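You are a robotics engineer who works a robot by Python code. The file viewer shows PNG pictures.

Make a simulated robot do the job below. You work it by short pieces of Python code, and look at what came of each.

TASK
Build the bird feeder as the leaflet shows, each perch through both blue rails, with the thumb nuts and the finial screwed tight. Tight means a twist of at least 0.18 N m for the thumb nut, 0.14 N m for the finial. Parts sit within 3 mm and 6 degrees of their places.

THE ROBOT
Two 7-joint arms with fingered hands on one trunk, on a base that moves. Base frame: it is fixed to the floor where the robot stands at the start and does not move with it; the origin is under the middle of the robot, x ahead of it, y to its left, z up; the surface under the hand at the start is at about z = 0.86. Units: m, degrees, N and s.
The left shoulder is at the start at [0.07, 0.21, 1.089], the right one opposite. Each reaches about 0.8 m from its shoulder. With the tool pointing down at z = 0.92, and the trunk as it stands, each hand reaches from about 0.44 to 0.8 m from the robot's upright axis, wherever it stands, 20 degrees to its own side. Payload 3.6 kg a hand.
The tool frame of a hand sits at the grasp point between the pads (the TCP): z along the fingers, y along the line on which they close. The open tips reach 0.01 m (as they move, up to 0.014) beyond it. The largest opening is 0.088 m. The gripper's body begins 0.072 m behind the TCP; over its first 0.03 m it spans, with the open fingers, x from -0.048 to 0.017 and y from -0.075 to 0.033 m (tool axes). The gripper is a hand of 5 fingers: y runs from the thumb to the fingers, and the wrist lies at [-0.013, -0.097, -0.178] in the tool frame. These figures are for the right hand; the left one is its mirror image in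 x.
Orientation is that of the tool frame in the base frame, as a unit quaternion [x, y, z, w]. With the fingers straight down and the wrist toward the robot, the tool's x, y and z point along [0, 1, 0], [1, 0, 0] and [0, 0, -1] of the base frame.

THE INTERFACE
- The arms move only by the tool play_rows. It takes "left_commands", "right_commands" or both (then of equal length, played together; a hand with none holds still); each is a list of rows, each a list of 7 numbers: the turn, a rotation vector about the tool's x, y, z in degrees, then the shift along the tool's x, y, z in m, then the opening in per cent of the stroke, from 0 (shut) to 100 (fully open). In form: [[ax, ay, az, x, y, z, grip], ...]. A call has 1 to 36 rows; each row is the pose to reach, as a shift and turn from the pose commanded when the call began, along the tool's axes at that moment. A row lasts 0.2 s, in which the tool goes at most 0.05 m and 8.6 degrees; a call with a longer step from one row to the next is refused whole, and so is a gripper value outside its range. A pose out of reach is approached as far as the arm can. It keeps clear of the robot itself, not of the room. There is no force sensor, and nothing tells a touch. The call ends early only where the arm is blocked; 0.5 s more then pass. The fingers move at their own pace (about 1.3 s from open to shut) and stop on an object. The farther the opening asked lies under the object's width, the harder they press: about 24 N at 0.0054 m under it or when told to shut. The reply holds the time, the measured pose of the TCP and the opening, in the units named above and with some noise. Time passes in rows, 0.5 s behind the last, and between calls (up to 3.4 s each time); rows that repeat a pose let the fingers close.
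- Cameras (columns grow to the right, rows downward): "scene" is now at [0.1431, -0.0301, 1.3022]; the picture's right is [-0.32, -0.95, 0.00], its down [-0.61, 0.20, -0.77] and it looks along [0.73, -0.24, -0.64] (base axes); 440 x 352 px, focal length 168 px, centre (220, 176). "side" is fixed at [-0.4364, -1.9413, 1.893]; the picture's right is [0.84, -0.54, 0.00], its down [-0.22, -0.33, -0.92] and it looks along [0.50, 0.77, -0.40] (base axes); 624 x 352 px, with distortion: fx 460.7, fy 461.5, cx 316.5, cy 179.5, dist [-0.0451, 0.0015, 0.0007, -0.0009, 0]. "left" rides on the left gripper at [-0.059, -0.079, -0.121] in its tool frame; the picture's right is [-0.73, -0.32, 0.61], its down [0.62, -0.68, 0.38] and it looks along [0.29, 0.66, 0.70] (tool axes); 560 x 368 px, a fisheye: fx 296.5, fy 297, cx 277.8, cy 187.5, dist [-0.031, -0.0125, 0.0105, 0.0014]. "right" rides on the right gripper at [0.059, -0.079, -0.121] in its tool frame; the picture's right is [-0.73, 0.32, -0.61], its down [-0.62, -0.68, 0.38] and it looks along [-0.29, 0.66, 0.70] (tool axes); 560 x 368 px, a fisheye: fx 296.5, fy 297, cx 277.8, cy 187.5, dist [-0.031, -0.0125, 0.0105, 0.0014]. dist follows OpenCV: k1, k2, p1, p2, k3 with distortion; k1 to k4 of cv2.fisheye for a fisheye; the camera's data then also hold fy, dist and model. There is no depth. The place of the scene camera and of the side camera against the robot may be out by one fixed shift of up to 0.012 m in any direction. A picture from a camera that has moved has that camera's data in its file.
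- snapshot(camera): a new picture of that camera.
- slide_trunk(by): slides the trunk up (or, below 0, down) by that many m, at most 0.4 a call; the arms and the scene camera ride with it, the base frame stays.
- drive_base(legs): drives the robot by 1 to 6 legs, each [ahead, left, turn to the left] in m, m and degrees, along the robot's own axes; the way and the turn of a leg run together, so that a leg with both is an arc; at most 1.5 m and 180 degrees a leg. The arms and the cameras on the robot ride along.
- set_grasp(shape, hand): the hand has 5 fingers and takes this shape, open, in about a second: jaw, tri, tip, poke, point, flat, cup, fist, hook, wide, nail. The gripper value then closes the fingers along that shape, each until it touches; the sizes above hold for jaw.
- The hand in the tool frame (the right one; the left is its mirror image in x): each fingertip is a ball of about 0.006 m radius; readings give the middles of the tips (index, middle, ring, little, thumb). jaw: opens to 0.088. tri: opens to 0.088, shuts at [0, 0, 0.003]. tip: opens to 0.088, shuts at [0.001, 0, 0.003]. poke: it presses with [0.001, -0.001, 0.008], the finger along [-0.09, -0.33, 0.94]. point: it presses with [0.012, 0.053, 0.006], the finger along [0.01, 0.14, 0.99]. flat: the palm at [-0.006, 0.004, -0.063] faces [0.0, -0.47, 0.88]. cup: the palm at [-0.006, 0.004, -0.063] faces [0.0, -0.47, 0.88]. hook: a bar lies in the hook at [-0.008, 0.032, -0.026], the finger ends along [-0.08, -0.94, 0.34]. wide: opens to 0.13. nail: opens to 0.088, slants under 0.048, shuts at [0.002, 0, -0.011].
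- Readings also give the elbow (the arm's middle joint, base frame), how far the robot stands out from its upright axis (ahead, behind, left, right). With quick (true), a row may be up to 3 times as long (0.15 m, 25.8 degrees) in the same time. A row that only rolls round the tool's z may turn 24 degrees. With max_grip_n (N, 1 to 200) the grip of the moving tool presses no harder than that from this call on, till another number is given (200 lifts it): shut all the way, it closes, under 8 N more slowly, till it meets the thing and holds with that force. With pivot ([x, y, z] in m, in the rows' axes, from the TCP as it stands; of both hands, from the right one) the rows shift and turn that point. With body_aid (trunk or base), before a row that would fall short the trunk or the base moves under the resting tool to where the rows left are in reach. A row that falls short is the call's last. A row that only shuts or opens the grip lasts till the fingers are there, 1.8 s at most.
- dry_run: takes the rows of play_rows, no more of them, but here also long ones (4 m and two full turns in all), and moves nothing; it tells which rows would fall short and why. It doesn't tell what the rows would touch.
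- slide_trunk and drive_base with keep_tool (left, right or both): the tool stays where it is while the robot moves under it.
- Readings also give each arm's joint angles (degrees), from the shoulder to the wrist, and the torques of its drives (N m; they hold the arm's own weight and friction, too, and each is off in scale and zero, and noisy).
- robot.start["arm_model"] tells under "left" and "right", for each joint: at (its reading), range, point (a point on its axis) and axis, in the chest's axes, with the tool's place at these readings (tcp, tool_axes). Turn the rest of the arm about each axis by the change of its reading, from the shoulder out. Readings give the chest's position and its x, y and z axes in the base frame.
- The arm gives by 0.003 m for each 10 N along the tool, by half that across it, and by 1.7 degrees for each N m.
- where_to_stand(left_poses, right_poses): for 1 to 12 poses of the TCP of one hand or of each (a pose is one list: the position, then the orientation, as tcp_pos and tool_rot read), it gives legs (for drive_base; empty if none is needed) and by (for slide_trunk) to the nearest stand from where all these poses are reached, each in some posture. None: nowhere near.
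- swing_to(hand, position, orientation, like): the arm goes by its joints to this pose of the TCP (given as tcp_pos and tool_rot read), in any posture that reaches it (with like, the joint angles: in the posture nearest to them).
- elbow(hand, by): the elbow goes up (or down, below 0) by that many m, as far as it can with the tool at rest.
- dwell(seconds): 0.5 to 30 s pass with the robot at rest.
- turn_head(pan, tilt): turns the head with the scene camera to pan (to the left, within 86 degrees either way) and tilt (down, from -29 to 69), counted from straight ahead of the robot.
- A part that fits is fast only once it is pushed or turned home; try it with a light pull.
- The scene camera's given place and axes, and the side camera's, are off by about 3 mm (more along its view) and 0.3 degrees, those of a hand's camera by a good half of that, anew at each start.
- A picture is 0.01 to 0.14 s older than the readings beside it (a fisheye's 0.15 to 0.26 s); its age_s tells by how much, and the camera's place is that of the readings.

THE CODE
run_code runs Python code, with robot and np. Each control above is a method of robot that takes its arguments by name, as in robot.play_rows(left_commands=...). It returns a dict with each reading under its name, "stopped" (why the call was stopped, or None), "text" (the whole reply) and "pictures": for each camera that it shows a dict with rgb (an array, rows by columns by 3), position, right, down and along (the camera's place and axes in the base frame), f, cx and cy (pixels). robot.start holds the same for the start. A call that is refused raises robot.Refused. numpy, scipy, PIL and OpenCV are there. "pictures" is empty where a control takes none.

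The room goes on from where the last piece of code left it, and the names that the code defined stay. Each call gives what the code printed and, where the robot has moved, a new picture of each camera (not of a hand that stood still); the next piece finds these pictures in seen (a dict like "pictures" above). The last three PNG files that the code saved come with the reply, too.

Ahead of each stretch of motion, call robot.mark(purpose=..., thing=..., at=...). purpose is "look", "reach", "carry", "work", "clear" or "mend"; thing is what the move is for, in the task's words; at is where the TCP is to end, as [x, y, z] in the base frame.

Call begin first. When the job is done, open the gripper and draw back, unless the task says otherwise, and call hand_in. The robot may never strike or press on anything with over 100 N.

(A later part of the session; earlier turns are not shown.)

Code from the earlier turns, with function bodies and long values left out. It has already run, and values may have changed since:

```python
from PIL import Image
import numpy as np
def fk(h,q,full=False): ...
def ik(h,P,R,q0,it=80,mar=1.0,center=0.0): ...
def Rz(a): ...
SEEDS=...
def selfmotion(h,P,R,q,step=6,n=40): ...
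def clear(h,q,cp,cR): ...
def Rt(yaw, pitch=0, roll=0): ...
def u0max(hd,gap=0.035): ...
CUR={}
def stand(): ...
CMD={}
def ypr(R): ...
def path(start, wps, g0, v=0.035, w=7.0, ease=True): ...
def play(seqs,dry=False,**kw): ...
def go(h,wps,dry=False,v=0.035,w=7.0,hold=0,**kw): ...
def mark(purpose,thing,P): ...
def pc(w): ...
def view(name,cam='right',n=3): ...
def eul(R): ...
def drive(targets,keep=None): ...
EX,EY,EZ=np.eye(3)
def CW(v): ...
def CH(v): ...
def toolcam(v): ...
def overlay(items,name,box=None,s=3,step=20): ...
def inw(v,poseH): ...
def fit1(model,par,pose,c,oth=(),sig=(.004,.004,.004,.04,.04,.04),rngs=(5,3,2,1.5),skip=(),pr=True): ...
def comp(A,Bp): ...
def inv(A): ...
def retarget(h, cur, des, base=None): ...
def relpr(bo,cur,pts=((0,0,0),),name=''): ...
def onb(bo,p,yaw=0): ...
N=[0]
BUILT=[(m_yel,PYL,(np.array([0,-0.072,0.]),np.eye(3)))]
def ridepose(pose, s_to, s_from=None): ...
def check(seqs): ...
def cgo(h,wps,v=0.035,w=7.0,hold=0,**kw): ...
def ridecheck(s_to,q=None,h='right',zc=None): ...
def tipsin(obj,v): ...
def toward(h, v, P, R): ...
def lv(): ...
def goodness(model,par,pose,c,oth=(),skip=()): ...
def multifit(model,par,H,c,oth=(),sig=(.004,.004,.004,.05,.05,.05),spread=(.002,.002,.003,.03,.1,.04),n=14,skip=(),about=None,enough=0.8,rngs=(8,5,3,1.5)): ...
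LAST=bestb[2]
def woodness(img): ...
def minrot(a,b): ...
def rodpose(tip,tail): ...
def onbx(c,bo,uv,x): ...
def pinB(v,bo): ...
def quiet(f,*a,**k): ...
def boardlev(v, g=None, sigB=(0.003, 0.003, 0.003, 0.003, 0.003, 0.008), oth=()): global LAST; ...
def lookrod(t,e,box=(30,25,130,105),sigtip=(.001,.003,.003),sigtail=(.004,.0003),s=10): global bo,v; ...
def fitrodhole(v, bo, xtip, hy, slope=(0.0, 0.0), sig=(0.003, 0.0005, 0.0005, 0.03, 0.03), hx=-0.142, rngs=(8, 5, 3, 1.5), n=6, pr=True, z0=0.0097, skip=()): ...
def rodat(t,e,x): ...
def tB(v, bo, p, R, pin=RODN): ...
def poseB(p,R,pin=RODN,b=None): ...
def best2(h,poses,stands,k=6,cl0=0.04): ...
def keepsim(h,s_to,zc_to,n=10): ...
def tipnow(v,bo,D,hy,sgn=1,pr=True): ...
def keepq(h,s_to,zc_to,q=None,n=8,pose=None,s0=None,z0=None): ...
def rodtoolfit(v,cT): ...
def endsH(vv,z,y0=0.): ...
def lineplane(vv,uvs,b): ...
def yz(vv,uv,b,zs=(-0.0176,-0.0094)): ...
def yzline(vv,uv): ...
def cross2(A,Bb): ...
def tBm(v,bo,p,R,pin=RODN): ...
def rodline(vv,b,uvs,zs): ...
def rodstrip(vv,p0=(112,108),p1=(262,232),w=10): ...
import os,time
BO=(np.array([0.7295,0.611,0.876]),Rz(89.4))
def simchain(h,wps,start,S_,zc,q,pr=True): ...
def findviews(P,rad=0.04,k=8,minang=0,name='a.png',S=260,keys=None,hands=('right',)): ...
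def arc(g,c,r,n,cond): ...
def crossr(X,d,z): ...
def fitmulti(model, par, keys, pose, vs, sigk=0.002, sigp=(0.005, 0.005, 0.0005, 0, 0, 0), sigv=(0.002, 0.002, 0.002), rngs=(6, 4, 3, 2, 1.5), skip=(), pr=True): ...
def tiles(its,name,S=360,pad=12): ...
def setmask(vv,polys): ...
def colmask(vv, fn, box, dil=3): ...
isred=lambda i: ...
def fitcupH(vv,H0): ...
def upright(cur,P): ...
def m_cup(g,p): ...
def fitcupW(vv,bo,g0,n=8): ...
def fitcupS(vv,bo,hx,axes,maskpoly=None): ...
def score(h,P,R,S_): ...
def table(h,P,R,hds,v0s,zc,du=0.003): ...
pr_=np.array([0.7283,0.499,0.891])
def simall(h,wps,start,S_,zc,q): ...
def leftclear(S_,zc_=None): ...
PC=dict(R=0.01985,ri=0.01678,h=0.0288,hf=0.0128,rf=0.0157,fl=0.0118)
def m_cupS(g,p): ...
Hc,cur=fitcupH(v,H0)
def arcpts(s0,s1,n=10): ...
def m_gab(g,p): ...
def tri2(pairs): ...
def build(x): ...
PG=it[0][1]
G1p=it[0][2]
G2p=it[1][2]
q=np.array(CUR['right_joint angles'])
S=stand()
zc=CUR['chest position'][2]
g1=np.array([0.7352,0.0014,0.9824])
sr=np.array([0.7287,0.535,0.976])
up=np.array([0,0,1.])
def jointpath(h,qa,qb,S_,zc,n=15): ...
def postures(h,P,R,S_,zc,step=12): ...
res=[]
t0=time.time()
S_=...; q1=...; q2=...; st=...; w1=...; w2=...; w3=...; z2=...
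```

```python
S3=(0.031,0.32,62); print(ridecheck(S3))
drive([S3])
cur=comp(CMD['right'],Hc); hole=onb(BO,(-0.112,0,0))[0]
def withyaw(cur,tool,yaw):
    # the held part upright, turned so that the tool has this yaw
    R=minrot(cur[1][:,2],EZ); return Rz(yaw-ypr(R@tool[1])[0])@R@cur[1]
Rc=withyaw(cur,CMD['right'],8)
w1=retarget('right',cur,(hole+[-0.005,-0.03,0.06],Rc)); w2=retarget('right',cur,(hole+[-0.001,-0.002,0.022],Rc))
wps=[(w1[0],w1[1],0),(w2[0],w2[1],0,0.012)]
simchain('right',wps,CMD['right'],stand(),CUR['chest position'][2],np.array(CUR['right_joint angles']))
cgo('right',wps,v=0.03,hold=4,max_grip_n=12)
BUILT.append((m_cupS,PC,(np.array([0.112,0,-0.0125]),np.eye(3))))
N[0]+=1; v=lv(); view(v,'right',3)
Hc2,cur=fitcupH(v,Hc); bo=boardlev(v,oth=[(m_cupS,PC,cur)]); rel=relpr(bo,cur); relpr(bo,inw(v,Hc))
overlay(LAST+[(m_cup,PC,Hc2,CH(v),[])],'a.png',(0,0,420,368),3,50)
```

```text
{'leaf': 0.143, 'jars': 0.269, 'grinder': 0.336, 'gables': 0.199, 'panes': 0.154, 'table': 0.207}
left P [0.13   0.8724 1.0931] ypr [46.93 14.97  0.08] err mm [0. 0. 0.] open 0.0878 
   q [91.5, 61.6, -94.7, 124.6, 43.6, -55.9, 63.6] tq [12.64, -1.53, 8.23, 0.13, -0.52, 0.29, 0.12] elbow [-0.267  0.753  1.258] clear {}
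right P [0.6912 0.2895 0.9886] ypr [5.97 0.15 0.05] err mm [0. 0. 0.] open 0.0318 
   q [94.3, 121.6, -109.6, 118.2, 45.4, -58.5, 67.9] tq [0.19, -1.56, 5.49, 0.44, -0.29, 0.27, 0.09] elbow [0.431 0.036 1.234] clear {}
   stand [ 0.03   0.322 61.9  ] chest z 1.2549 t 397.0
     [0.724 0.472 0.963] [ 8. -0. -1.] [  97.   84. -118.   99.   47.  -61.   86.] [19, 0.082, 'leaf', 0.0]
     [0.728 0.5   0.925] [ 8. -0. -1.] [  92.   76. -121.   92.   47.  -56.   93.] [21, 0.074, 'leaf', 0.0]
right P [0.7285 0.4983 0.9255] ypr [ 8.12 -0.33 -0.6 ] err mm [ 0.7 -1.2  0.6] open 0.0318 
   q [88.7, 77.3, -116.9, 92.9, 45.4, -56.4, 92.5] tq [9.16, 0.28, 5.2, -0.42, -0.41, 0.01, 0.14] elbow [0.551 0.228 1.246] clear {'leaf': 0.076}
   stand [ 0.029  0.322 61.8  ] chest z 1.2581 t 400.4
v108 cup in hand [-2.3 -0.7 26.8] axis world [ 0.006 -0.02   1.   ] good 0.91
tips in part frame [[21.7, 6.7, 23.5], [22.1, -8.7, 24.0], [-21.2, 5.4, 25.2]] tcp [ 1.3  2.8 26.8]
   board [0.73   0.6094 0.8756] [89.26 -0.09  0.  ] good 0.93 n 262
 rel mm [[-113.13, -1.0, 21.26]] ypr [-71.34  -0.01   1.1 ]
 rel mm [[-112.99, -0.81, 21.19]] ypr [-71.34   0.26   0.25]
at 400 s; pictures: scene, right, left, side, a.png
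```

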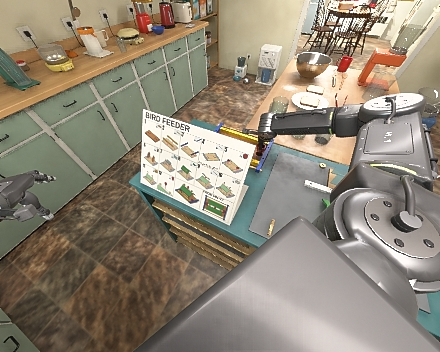

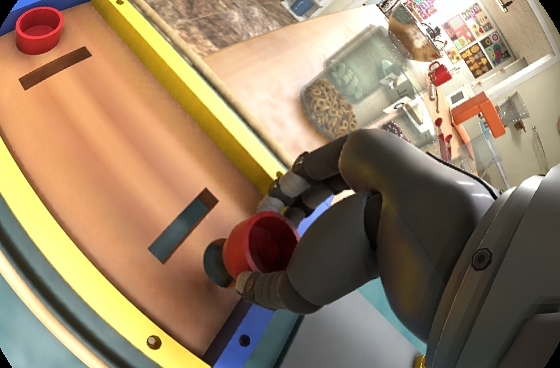

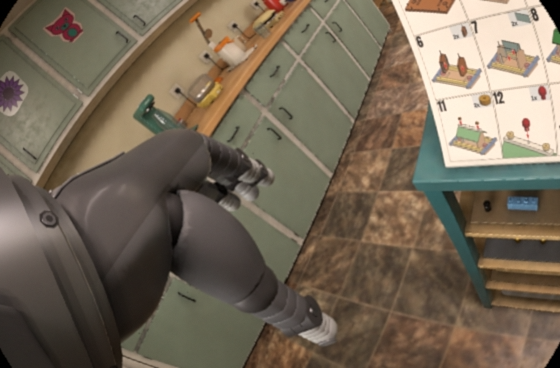

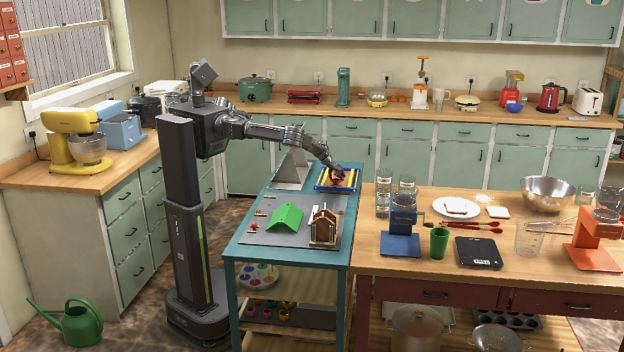

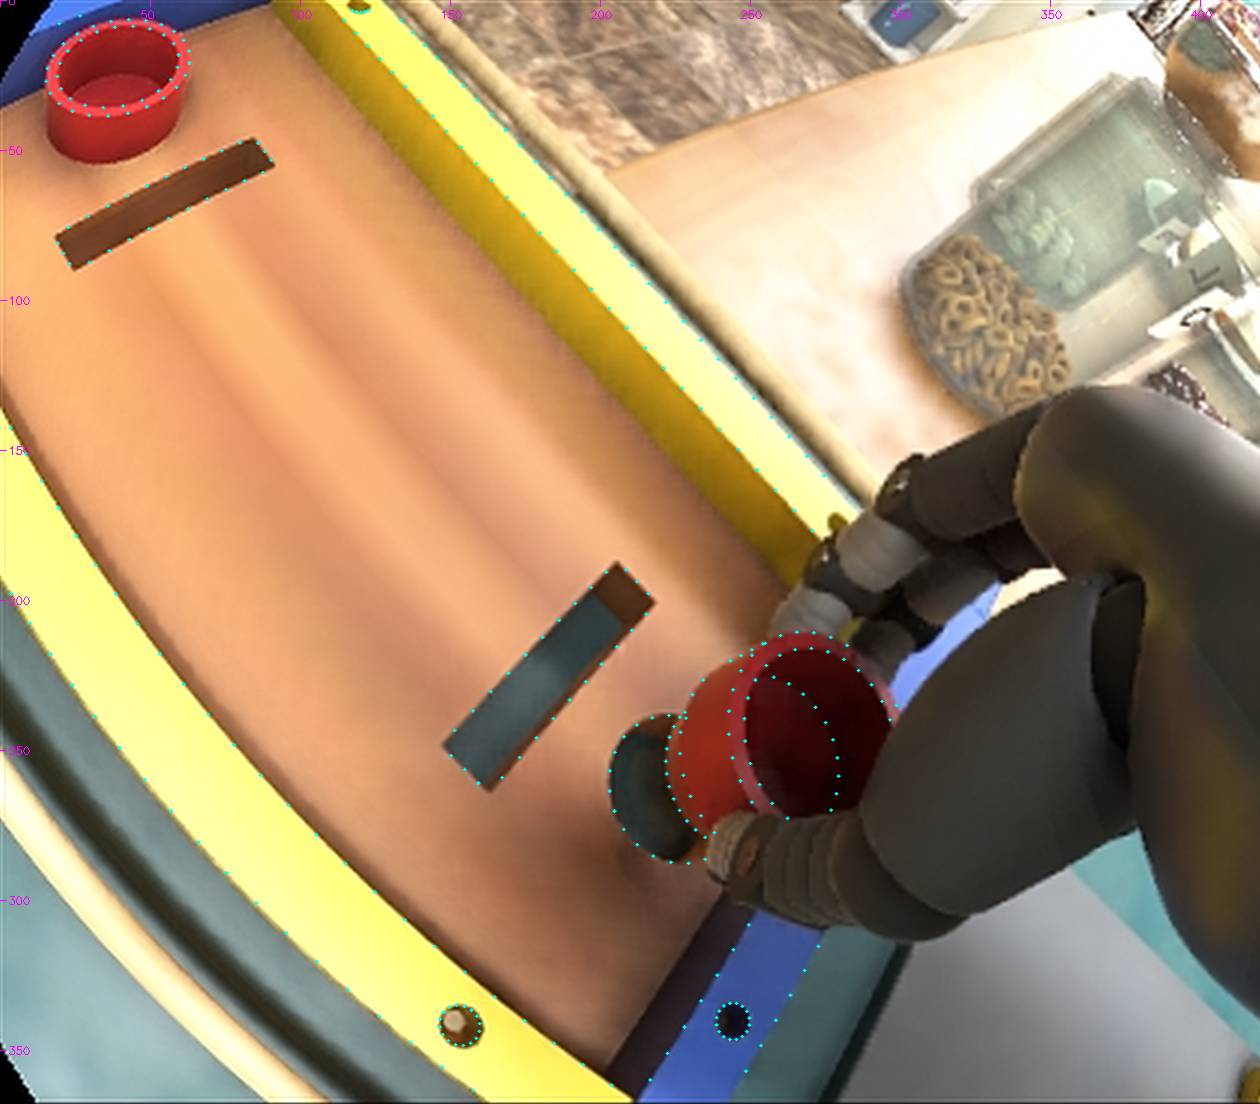

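```python
P0,R0=CMD['right']
d=bo[1]@np.array([0.0010,0.0009,-0.0197])
go('right',[(P0+d,R0,0,0.008)],hold=4,max_grip_n=12)
def cuplook(Hc):
    N[0]+=1; v=lv(); view(v,'right',4)
    H2,cur=fitcupH(v,Hc); bo=boardlev(v,oth=[(m_cupS,PC,cur)]); rel=relpr(bo,cur)
    im=overlay(LAST+[(m_cup,PC,H2,CH(v),[])],None,(190,190,310,300),8,50); Image.fromarray((255*(im/255.)**0.7).astype(np.uint8)).save('a.png')
    return v,H2,cur,bo,rel
v,Hc2,cur,bo,rel=cuplook(Hc2)
```

```text
right P [0.7288 0.5005 0.9051] ypr [ 8.12 -0.33 -0.6 ] err mm [ 1.8 -0.1 -0.1] open 0.0318 
   q [85.8, 75.4, -117.3, 90.8, 44.0, -54.1, 95.3] tq [9.47, 0.89, 5.26, -0.23, -0.39, 0.02, 0.13] elbow [0.553 0.239 1.238] clear {'leaf': 0.076}
   stand [ 0.029  0.322 61.8  ] chest z 1.2581 t 402.3
v109 cup in hand [-2.4 -0.4 26.9] axis world [-0.001 -0.017  1.   ] good 0.84
tips in part frame [[21.6, 6.7, 23.4], [22.0, -8.6, 23.9], [-21.3, 5.5, 25.4]] tcp [ 1.2  2.9 26.8]
   board [0.7297 0.6097 0.8754] [89.31 -0.01 -0.06] good 0.95 n 209
 rel mm [[-112.06, -0.63, 1.45]] ypr [-71.3   -0.3    0.91]
at 402 s; pictures: scene, right, side, a.png
```

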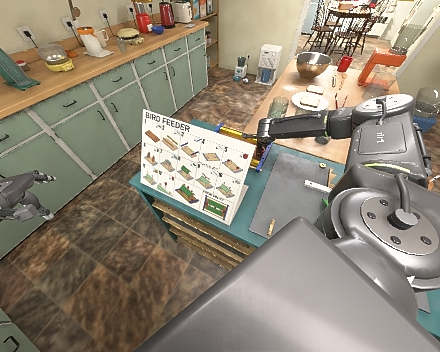

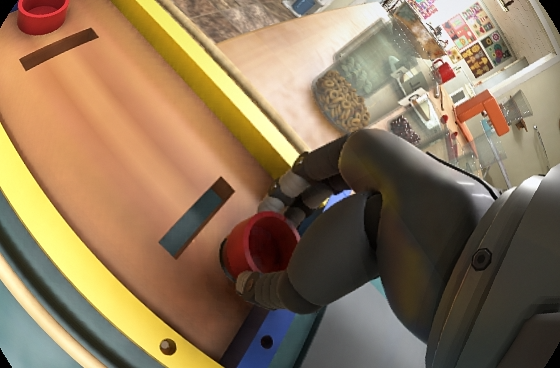

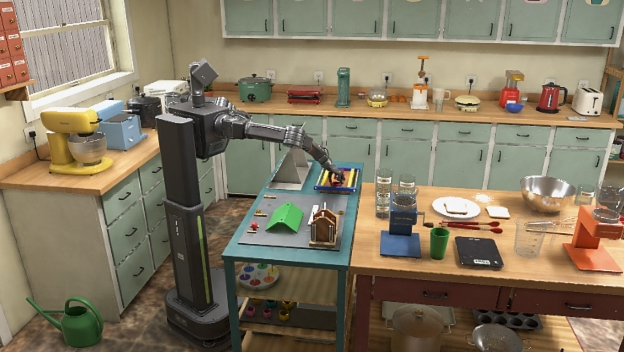

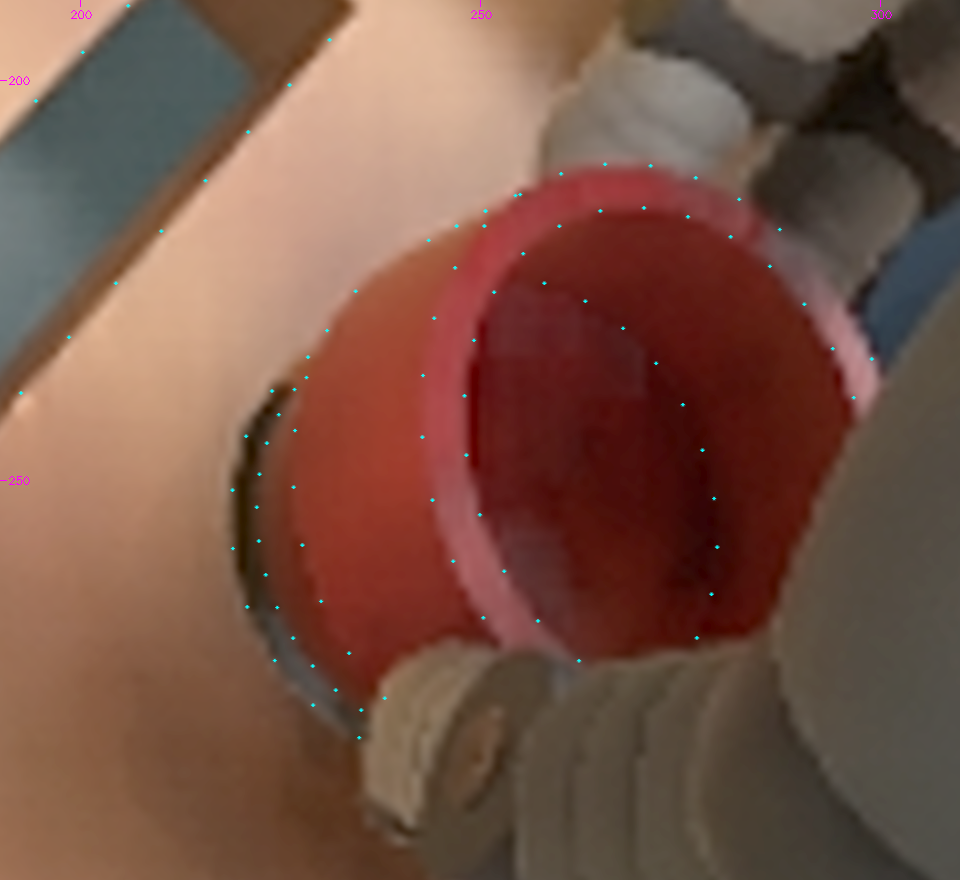

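```python
P0,R0=CMD['right']
d1=bo[1]@np.array([-0.0002,0.0012,0.0]); d2=d1+[0,0,-0.0045]
go('right',[(P0+d1,R0,0),(P0+d1,R0,0),(P0+d2,R0,0,0.0015)],hold=4,max_grip_n=12)
v,Hc3,cur,bo,rel=cuplook(Hc2)
```

```text
right P [0.7271 0.5006 0.9004] ypr [ 8.12 -0.33 -0.6 ] err mm [ 1.3  0.2 -0.3] open 0.0309 
   q [85.2, 75.1, -117.4, 90.9, 43.4, -53.9, 96.3] tq [8.64, 0.59, 4.55, 0.05, -0.07, 0.06, 0.09] elbow [0.555 0.24  1.235] clear {'leaf': 0.074}
   stand [ 0.029  0.322 61.8  ] chest z 1.2581 t 404.4
v110 cup in hand [-3.1  1.9 28.8] axis world [-0.033  0.011  0.999] good 0.83
tips in part frame [[21.0, 8.1, 24.8], [19.8, -7.5, 24.5], [-23.0, 6.9, 28.0]] tcp [-0.3  3.  28.8]
   board [0.7291 0.6105 0.8758] [89.17  0.04 -0.09] good 0.95 n 200
 rel mm [[-112.28, -1.95, -4.65]] ypr [-71.07  -1.51  -1.09]
at 404 s; pictures: scene, right, side, a.png
```

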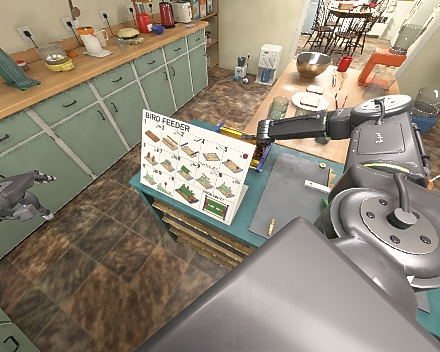

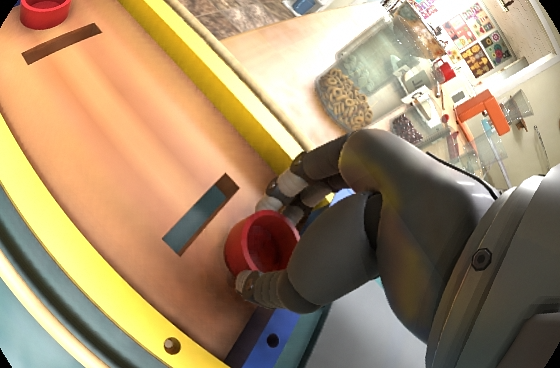

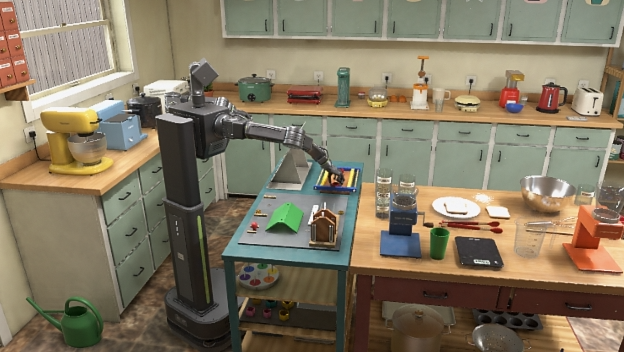

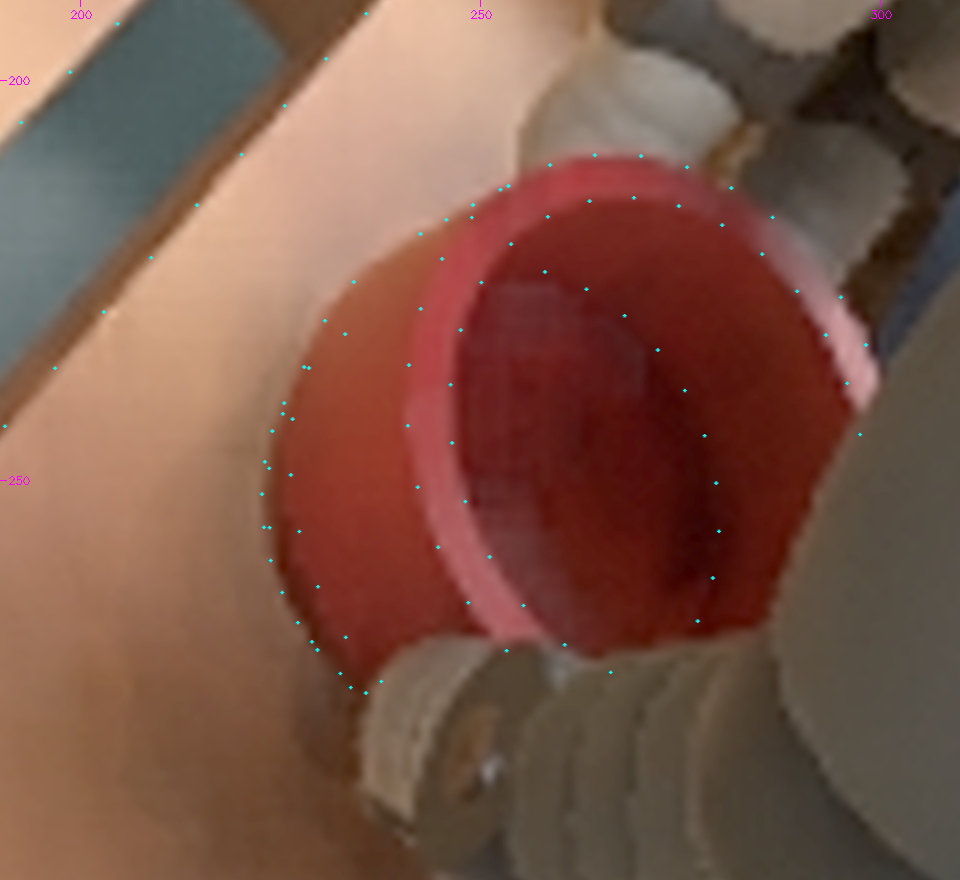

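```python
P0,R0=CMD['right']
d2=bo[1]@np.array([0.0,0.0003,-0.0102])
go('right',[(P0+d2,R0,0,0.0025)],hold=4,max_grip_n=12)
v,Hc3,cur,bo,rel=cuplook(Hc2)
```

```text
right P [0.7273 0.5004 0.8903] ypr [ 8.12 -0.37 -0.45] err mm [ 1.7 -0.  -0.2] open 0.0308 
   q [83.6, 74.0, -117.5, 89.3, 42.9, -52.6, 97.4] tq [8.93, 0.77, 4.69, -0.33, -0.29, 0.13, 0.09] elbow [0.552 0.241 1.233] clear {'leaf': 0.074, 'table': 0.112}
   stand [ 0.029  0.322 61.8  ] chest z 1.2581 t 406.9
v111 cup in hand [-2.  -1.  25.9] axis world [0.002 0.007 1.   ] good 0.78
tips in part frame [[22.1, 5.5, 22.5], [21.4, -9.5, 23.4], [-21.1, 5.7, 24.3]] tcp [ 1.4  1.9 25.9]
   board [0.7292 0.6113 0.875 ] [89.12 -0.   -0.03] good 0.95 n 172
 rel mm [[-111.27, 0.74, -11.77]] ypr [-71.2    0.23  -0.33]
at 407 s; pictures: scene, right, side, a.png
```

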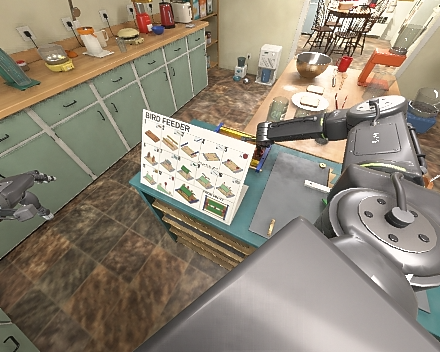

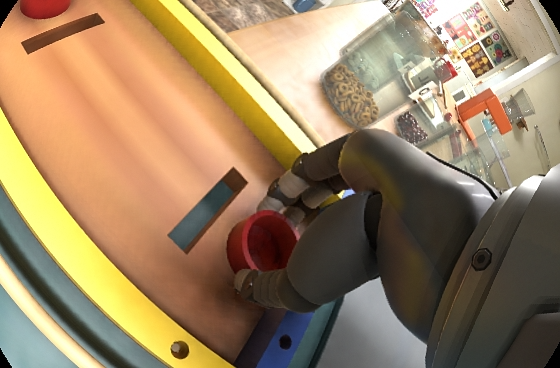

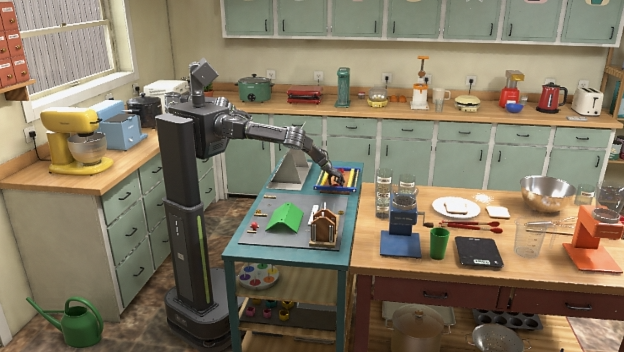

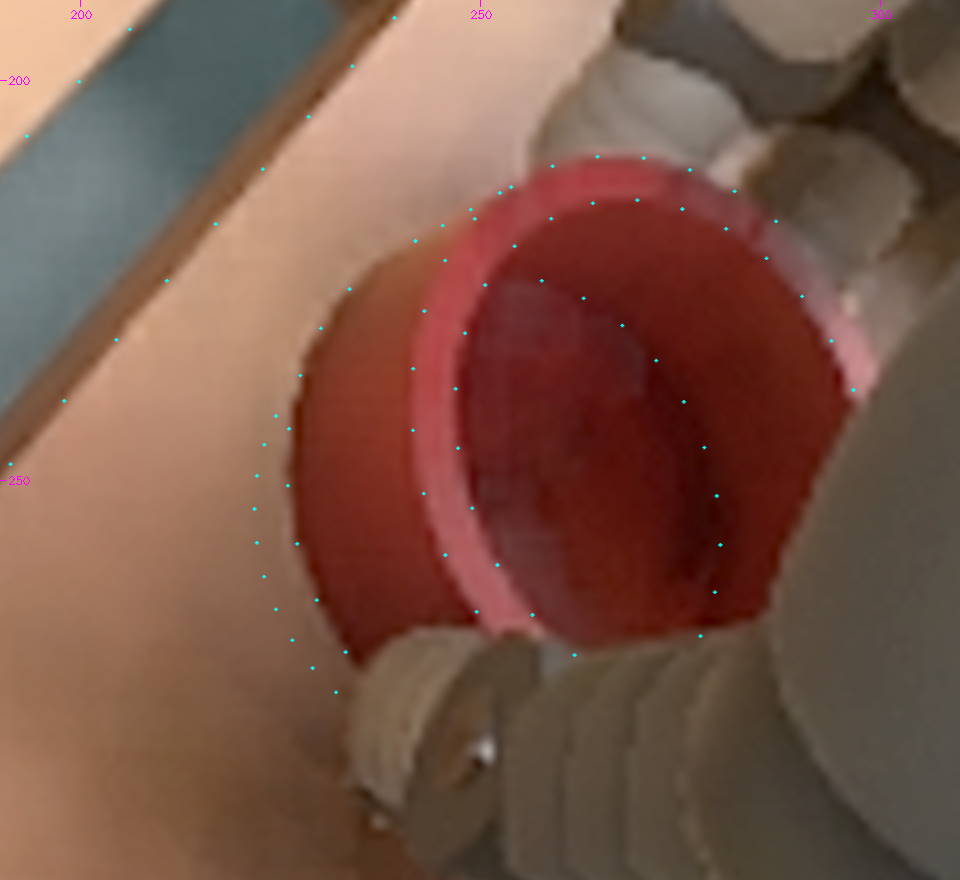

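```python
P0,R0=CMD['right']; g_=pc(0.054); dz=np.array([0,0,1.])
s=[(P0-dz*0.001,R0,0),(P0-dz*0.002,R0,0),(P0-dz*0.002,R0,0)]
play({'right':s},max_grip_n=12)
s=[(P0-dz*0.001,R0,g_)]+[(P0,R0,g_)]*4+path((P0,R0),[(P0+dz*0.015,R0,g_,0.007),(P0+dz*0.075,R0,pc(0.034),0.02)],g_)
s+=[s[-1]]*3
mark('clear','second red cup',s[-1][0]); assert check({'right':s}); play({'right':s},max_grip_n=12)
N[0]+=1; v=lv(); view(v,'right',3); BUILT.append((m_cupS,PC,(np.array([-0.112,0,-0.0125]),np.eye(3)))); bo=boardlev(v); L0=LAST
oth=[(mm,pp,comp(bo,po)) for mm,pp,po in BUILT[:4]]; colmask(v,isred,(100,150,330,368))
p,gd=multifit(m_cup,PC,onb(bo,(-0.112,0,-0.0125)),CW(v),oth=oth,sig=(.001,.001,.004,.05,.05,0.0001),spread=(.0,.0,0.002,.03,.03,0),rngs=(4,3,2,1.5),enough=0.85,n=5,skip=('foot',))
relpr(bo,p); print(gd)
q=np.array(CUR['right_joint angles']); S=stand(); zc=CUR['chest position'][2]
hv=(g1+[0,0.0,0.075],Rt(-89,0))
for qh in postures('right',*hv,S,zc,step=12):
    if qh[0]<-10 or qh[6]<0: continue
    jp=jointpath('right',q,qh,S,zc); print(qh.round(0),'clear %.3f'%min(j[2] for j in jp),[np.round(j[0],2).tolist() for j in jp[3:13:3]])
```

```text
right P [0.7272 0.5007 0.8882] ypr [ 8.12 -0.27 -0.5 ] err mm [ 1.7  0.4 -0.3] open 0.0308 
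   q [83.5, 74.0, -117.5, 89.5, 42.6, -52.6, 97.7] tq [6.76, 0.24, 3.31, -0.13, 0.08, 0.11, 0.14] elbow [0.551 0.245 1.232] clear {'leaf': 0.073, 'table': 0.111}
   stand [ 0.029  0.322 61.8  ] chest z 1.2582 t 407.5
right P [0.7256 0.4995 0.9621] ypr [ 8.12 -0.37 -0.45] err mm [ 0.1 -0.9 -3.4] open 0.0347 
   q [90.7, 80.7, -111.5, 97.1, 47.7, -62.4, 87.4] tq [8.31, -0.58, 5.53, -0.32, -0.44, 0.06, 0.17] elbow [0.546 0.215 1.248] clear {'leaf': 0.078}
   stand [ 0.029  0.322 61.8  ] chest z 1.2581 t 411.9
   board [0.73   0.6107 0.8755] [89.28 -0.08 -0.1 ] good 0.98 n 455
 rel mm [[-111.32, 0.88, -12.16]] ypr [-0.   -0.33 -0.02]
0.9347826086956522
[ -7. 124. -78.  75. 126. -47. 105.] clear 0.026 [[0.69, 0.35, 0.88], [0.67, 0.2, 0.86], [0.67, 0.08, 0.91], [0.7, 0.01, 0.99]]
[  0. 123. -78.  75. 118. -51. 108.] clear 0.033 [[0.7, 0.35, 0.89], [0.68, 0.21, 0.87], [0.68, 0.09, 0.91], [0.71, 0.02, 0.99]]
[  8. 122. -79.  75. 111. -55. 111.] clear 0.043 [[0.71, 0.36, 0.89], [0.7, 0.22, 0.88], [0.7, 0.11, 0.91], [0.71, 0.03, 0.99]]
[ 17. 121. -80.  75. 104. -60. 112.] clear 0.056 [[0.72, 0.37, 0.9], [0.71, 0.24, 0.89], [0.71, 0.12, 0.92], [0.72, 0.03, 0.99]]
[ 25. 121. -81.  75.  97. -65. 113.] clear 0.069 [[0.73, 0.37, 0.91], [0.72, 0.25, 0.9], [0.72, 0.13, 0.93], [0.73, 0.04, 1.0]]
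[ 34. 120. -83.  75.  91. -69. 114.] clear 0.076 [[0.73, 0.38, 0.92], [0.74, 0.25, 0.91], [0.73, 0.14, 0.94], [0.73, 0.05, 1.0]]
[ 43. 120. -84.  75.  85. -74. 114.] clear 0.076 [[0.74, 0.38, 0.93], [0.75, 0.26, 0.93], [0.75, 0.15, 0.95], [0.74, 0.05, 1.01]]
[ 53. 119. -86.  75.  79. -79. 113.] clear 0.076 [[0.75, 0.39, 0.94], [0.76, 0.27, 0.94], [0.76, 0.16, 0.96], [0.75, 0.06, 1.01]]
[ 57.  46.  87.  75. -81. -78.  34.] clear 0.076 [[0.8, 0.6, 1.26], [0.83, 0.48, 1.5], [0.86, 0.22, 1.5], [0.82, 0.03, 1.26]]
[ 65.  46.  89.  75. -88. -72.  33.] clear 0.076 [[0.8, 0.6, 1.29], [0.82, 0.46, 1.54], [0.84, 0.19, 1.53], [0.81, 0.01, 1.27]]
[ 73.  46.  91.  75. -95. -66.  33.] clear 0.076 [[0.8, 0.6, 1.31], [0.81, 0.44, 1.58], [0.82, 0.15, 1.56], [0.8, -0.02, 1.28]]
[  80.   46.   92.   75. -102.  -61.   34.] clear 0.076 [[0.8, 0.6, 1.33], [0.8, 0.41, 1.61], [0.8, 0.1, 1.57], [0.79, -0.04, 1.28]]
[  88.   46.   94.   75. -110.  -56.   36.] clear 0.076 [[0.8, 0.6, 1.36], [0.78, 0.38, 1.65], [0.77, 0.06, 1.59], [0.77, -0.06, 1.27]]
[  95.   47.   95.   75. -118.  -51.   39.] clear 0.076 [[0.8, 0.6, 1.38], [0.77, 0.35, 1.67], [0.75, 0.02, 1.59], [0.75, -0.08, 1.27]]
[ 101.   47.   97.   75. -126.  -47.   42.] clear 0.076 [[0.8, 0.59, 1.4], [0.75, 0.32, 1.7], [0.72, -0.02, 1.59], [0.74, -0.1, 1.26]]
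[ 108.   48.   98.   75. -135.  -44.   46.] clear 0.076 [[0.8, 0.59, 1.42], [0.73, 0.29, 1.72], [0.7, -0.05, 1.59], [0.72, -0.12, 1.25]]
[ 114.   48.   99.   75. -143.  -41.   51.] clear 0.076 [[0.8, 0.58, 1.44], [0.72, 0.26, 1.73], [0.67, -0.09, 1.58], [0.7, -0.13, 1.24]]
[ 119.   49.  100.   75. -152.  -39.   56.] clear 0.076 [[0.79, 0.58, 1.46], [0.7, 0.23, 1.74], [0.64, -0.11, 1.57], [0.69, -0.14, 1.22]]
[ 125.   50.  100.   75. -161.  -37.   62.] clear 0.076 [[0.79, 0.57, 1.48], [0.68, 0.2, 1.75], [0.62, -0.14, 1.56], [0.67, -0.15, 1.21]]
at 412 s; pictures: scene, right, side
```

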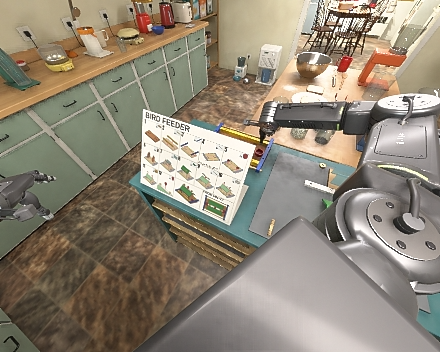

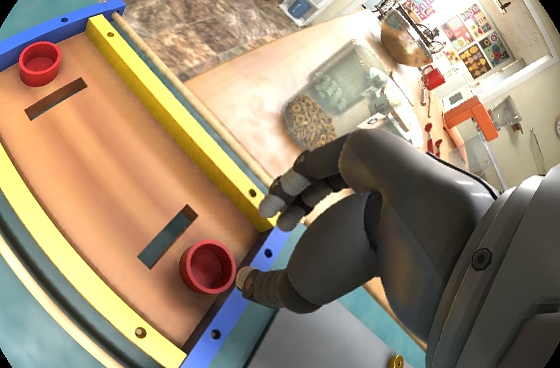

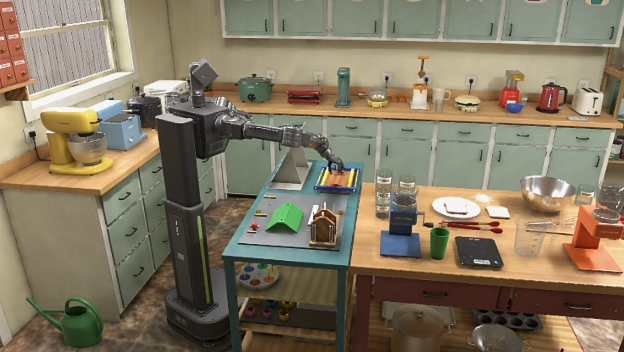

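```python
wps=[(np.array([0.735,0.25,1.03]),Rt(-20,0),pc(0.034)),(g1+[0,0.03,0.08],Rt(-78,0),pc(0.034)),(g1+[0,0,0.062],Rt(-89,0),pc(0.034))]
q2=simchain('right',wps+[(g1,Rt(-89,0),0)],CMD['right'],S,zc,q)
r=go('right',wps+[(g1,Rt(-89,0),0)],dry=True)
```

```text
[0.735 0.25  1.03 ] [-20.   0.   0.] [  96.  116. -102.  108.   49.  -76.   82.] [5, 0.086, 'leaf', 0.0]
     [0.735 0.031 1.062] [-78.   0.   0.] [ 60. 122. -86.  84.  71. -80. 109.] [1, 0.167, 'gables', 0.0001]
     [0.735 0.001 1.044] [-89.   0.   0.] [ 58. 118. -90.  75.  76. -80. 113.] [1, 0.142, 'gables', 0.0]
     [0.735 0.001 0.982] [-89.   0.   0.] [  60.  113. -101.   72.   77.  -72.  118.] [5, 0.084, 'gables', 0.0]
every row is in reach
right fingertips at the last pose, as now bent (base frame): [[0.544, -0.506, 0.978], [0.533, -0.497, 0.978], [0.541, -0.466, 1.027], [0.534, -0.459, 1.032], [0.568, -0.467, 0.979]]
at 412 s; pictures: scene, side
```

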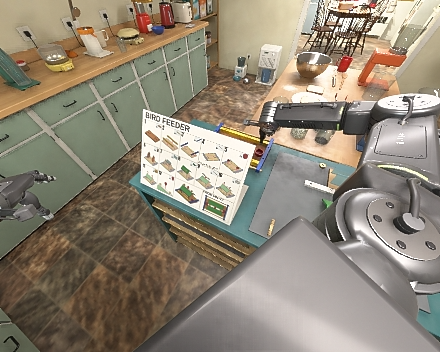

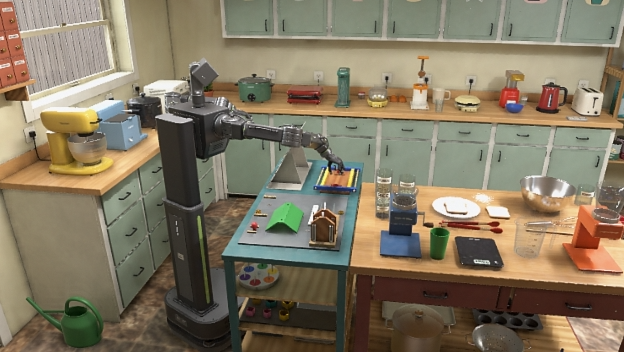

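```python
mark('reach','gable',g1)
cgo('right',wps,v=0.035,w=6,hold=4,max_grip_n=12)
N[0]+=1; v=lv(); view(v,'right',3)
G1n=fit1(m_gab,PG,G1p,CW(v),sig=(.003,.003,.003,.01,.01,.02)); print(G1n[0].round(4),eul(G1n[1]).round(2),goodness(m_gab,PG,G1n,CW(v)))
overlay([(m_gab,PG,G1n,CW(v),[]),(m_gab,PG,G2p,CW(v),[(m_gab,PG,G1n)])],'a.png',(60,60,420,368),3,50)
```

```text
right P [0.735  0.0005 1.0425] ypr [-89.3   -0.18  -0.19] err mm [-0.2 -0.9 -1.9] open 0.0347 
   q [36.6, 120.0, -85.5, 76.0, 90.3, -68.4, 115.0] tq [-0.54, 12.59, 2.72, -2.94, -0.39, -0.05, 0.09] elbow [0.462 0.088 1.36 ] clear {}
   stand [ 0.029  0.322 61.8  ] chest z 1.2564 t 417.1
   fit n/med px: [(96, 0.29)]
   sd mm [0.21 0.23 0.66] deg [0.13 0.14 0.2 ]
[0.7337 0.0024 0.8819] [-89.43   0.45   0.1 ] 0.7938144329896907
at 417 s; pictures: scene, right, side, a.png
```

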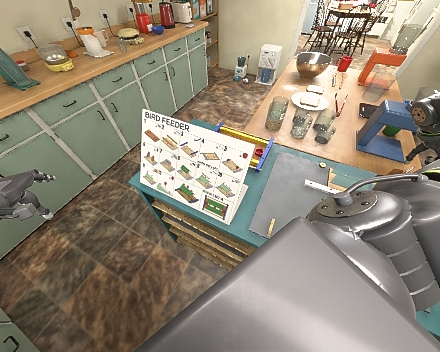

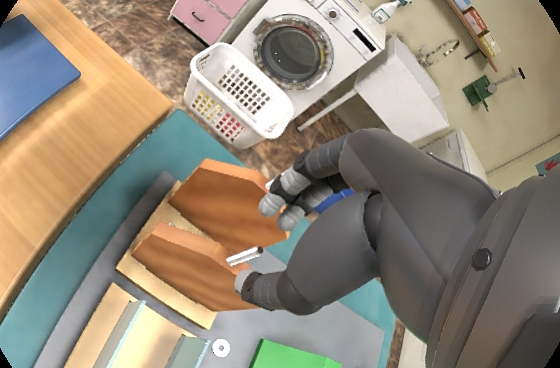

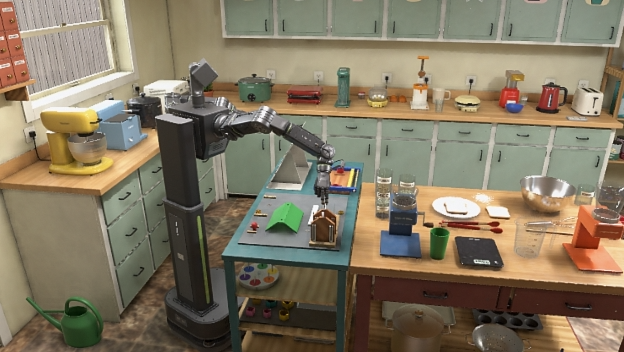

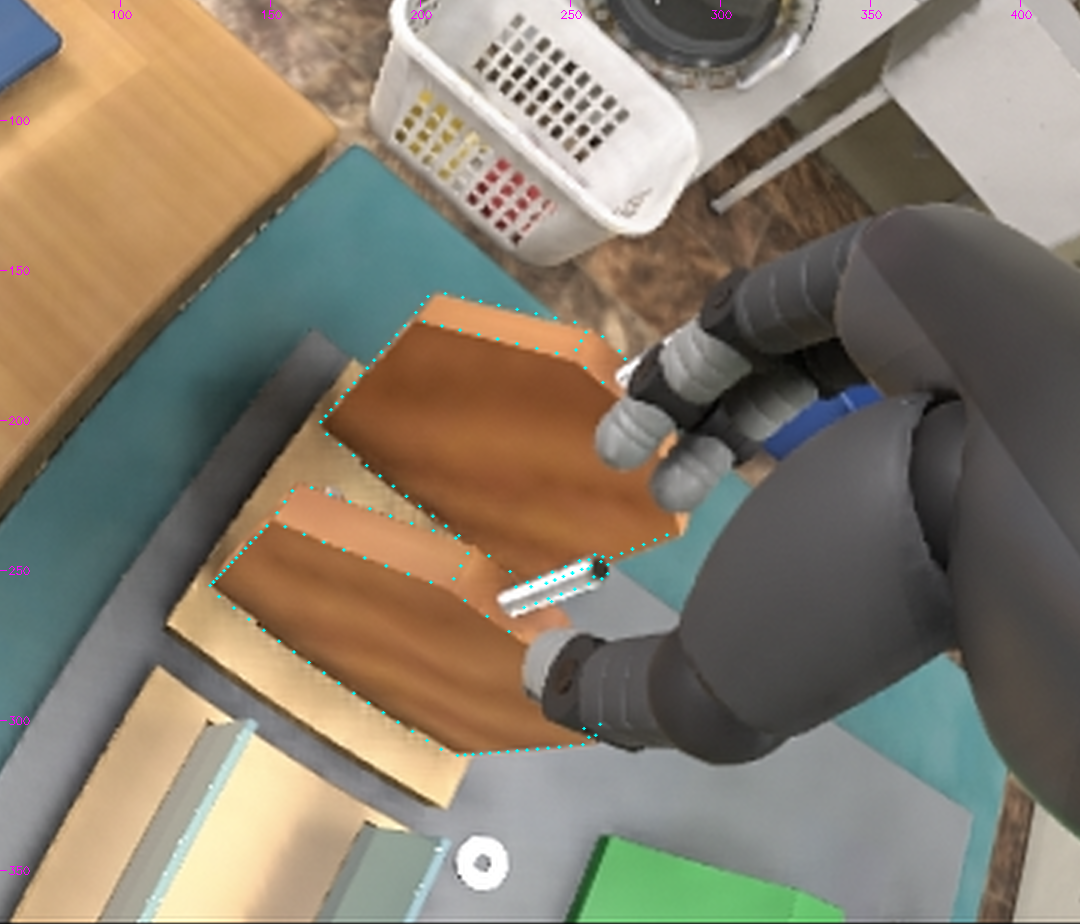

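```python
PG['r']=0.003
Rg=Rt(eul(G1n[1])[0],0); w=toward('right',v,G1n[0]+[-0.002,-0.001,0.099],Rg)
cgo('right',[(w[0],w[1],pc(0.032),0.014)],hold=4,max_grip_n=12)
N[0]+=1; v=lv(); view(v,'right',3)
G1n=fit1(m_gab,PG,G1n,CW(v),sig=(.003,.003,.003,.01,.01,.02)); print(G1n[0].round(4),eul(G1n[1]).round(2),goodness(m_gab,PG,G1n,CW(v)))
rel,tp=tipsin(G1n,v); print((tp*1000).round(1))
overlay([(m_gab,PG,G1n,CW(v),[]),(m_gab,PG,G2p,CW(v),[(m_gab,PG,G1n)])],'a.png',(60,60,420,368),3,50)
```

```text
right P [0.731  0.0015 0.9813] ypr [-89.2    0.36   0.01] err mm [-1.3 -0.1 -1.8] open 0.0308 
   q [36.8, 113.8, -92.7, 74.5, 89.1, -61.8, 120.5] tq [-0.3, 11.94, 2.83, -3.43, -0.37, -0.23, 0.1] elbow [0.482 0.093 1.334] clear {'gables': 0.083}
   stand [ 0.029  0.322 61.8  ] chest z 1.2564 t 419.3
   fit n/med px: [(59, 0.27)]
   sd mm [0.23 0.29 0.74] deg [0.16 0.18 0.25]
[0.7337 0.0024 0.8806] [-90.04   0.41   0.42] 0.8983050847457628
tips in part frame [[21.4, 6.0, 96.0], [21.8, -8.0, 96.3], [-23.5, -1.8, 96.5]] tcp [ -0.2  -1.2 100.2]
[[ 21.4   6.   96. ]
 [ 21.8  -8.   96.3]
 [ -6.1 -21.8 147.6]
 [ -7.4 -32.  152.5]
 [-23.5  -1.8  96.5]]
at 419 s; pictures: scene, right, side, a.png
```

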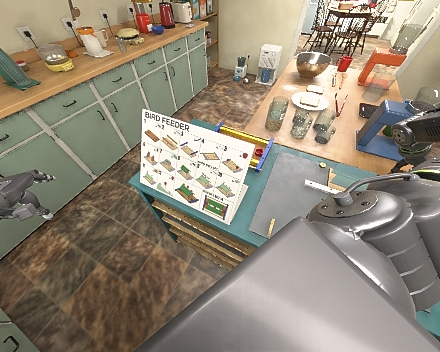

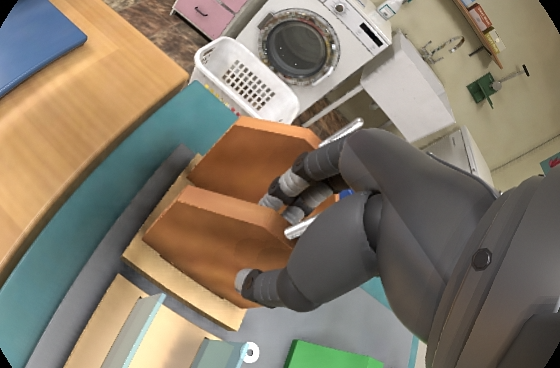

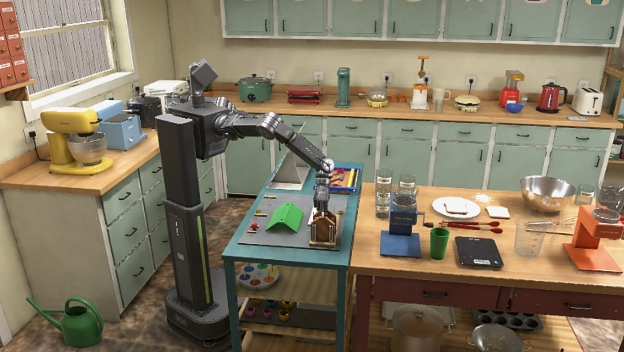

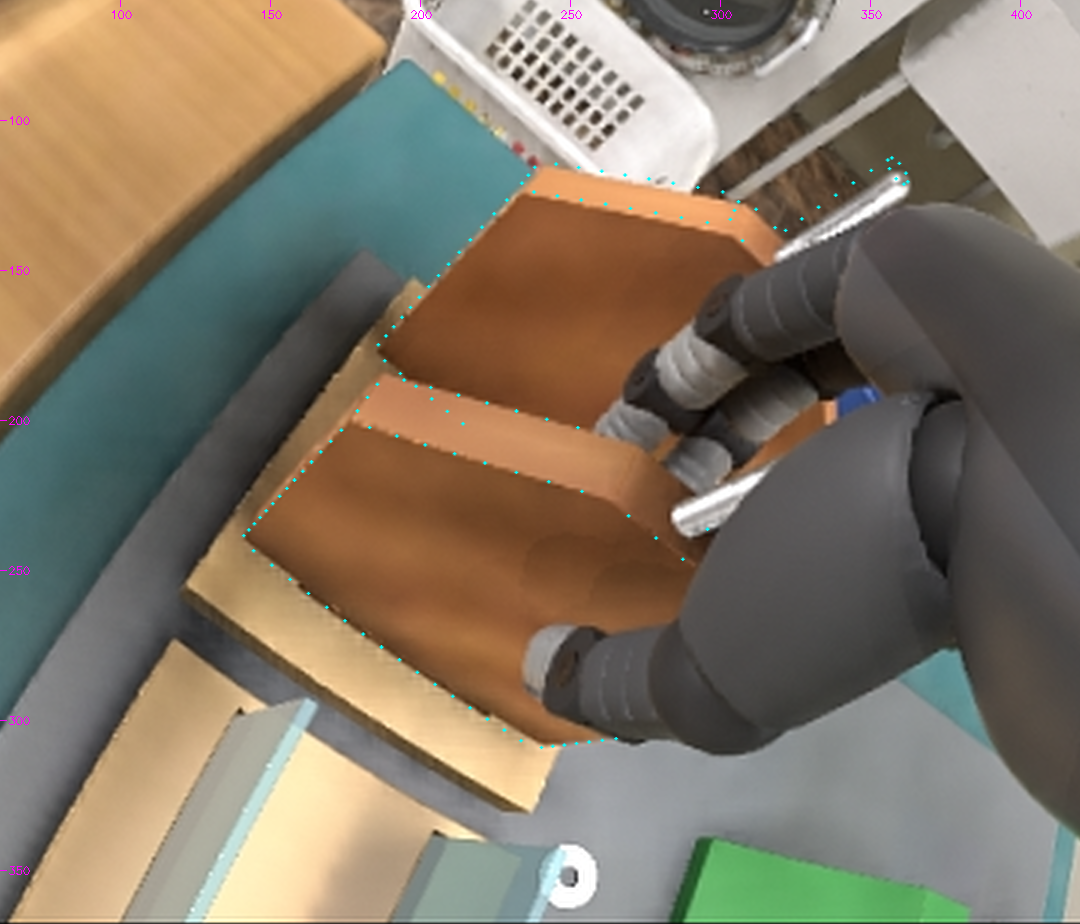

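```python
P0,R0=CMD['right']; P1=P0+[0,-0.0006,0]
play({'right':[(P1,R0,0)]*7},max_grip_n=12)
H0=comp(inv(toolcam(v)),G1n)
mark('carry','gable',sr)
cgo('right',[(P1+up*0.02,R0,0,0.004),(P1+up*0.04,R0,0,0.01)],hold=4,max_grip_n=12)
N[0]+=1; v=lv(); view(v,'right',3)
PG['ten']=1
Hg,gd=multifit(m_gab,PG,H0,CH(v),sig=(.004,.004,.003,.05,.05,.05),spread=(.001,.001,.001,.02,.02,.02),about=np.zeros(3),enough=0.8,n=8); cur=inw(v,Hg)
print(gd,cur[0].round(4),eul(cur[1]).round(2)); _=tipsin(cur,v)
overlay([(m_gab,PG,Hg,CH(v),[])],'a.png',(100,150,320,340),5,50)
```

```text
right P [0.7303 0.0008 0.9816] ypr [-89.3    0.36   0.01] err mm [-2.  -0.2 -1.5] open 0.0025 
   q [36.8, 113.8, -92.7, 74.4, 89.2, -61.8, 120.5] tq [-0.61, 12.05, 2.81, -3.17, -0.4, 0.02, 0.12] elbow [0.482 0.093 1.334] clear {'gables': 0.083}
   stand [ 0.029  0.322 61.8  ] chest z 1.2564 t 422.2
right P [0.7314 0.0027 1.0213] ypr [-89.2    0.36   0.01] err mm [-0.9  1.7 -1.8] open 0.003 
   q [36.3, 118.3, -87.9, 76.8, 89.4, -65.9, 117.9] tq [-0.89, 12.15, 2.74, -3.81, -0.49, -0.18, 0.1] elbow [0.469 0.089 1.352] clear {'gables': 0.12}
   stand [ 0.029  0.322 61.8  ] chest z 1.2564 t 424.8
0.8936170212765957 [0.7321 0.0046 0.9205] [-89.75  -1.2   -1.09]
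tips in part frame [[9.3, 4.2, 94.5], [9.9, -9.5, 95.7], [-8.5, -1.2, 96.5]] tcp [ 3.8 -2.4 98.9]
at 425 s; pictures: scene, right, side, a.png
```

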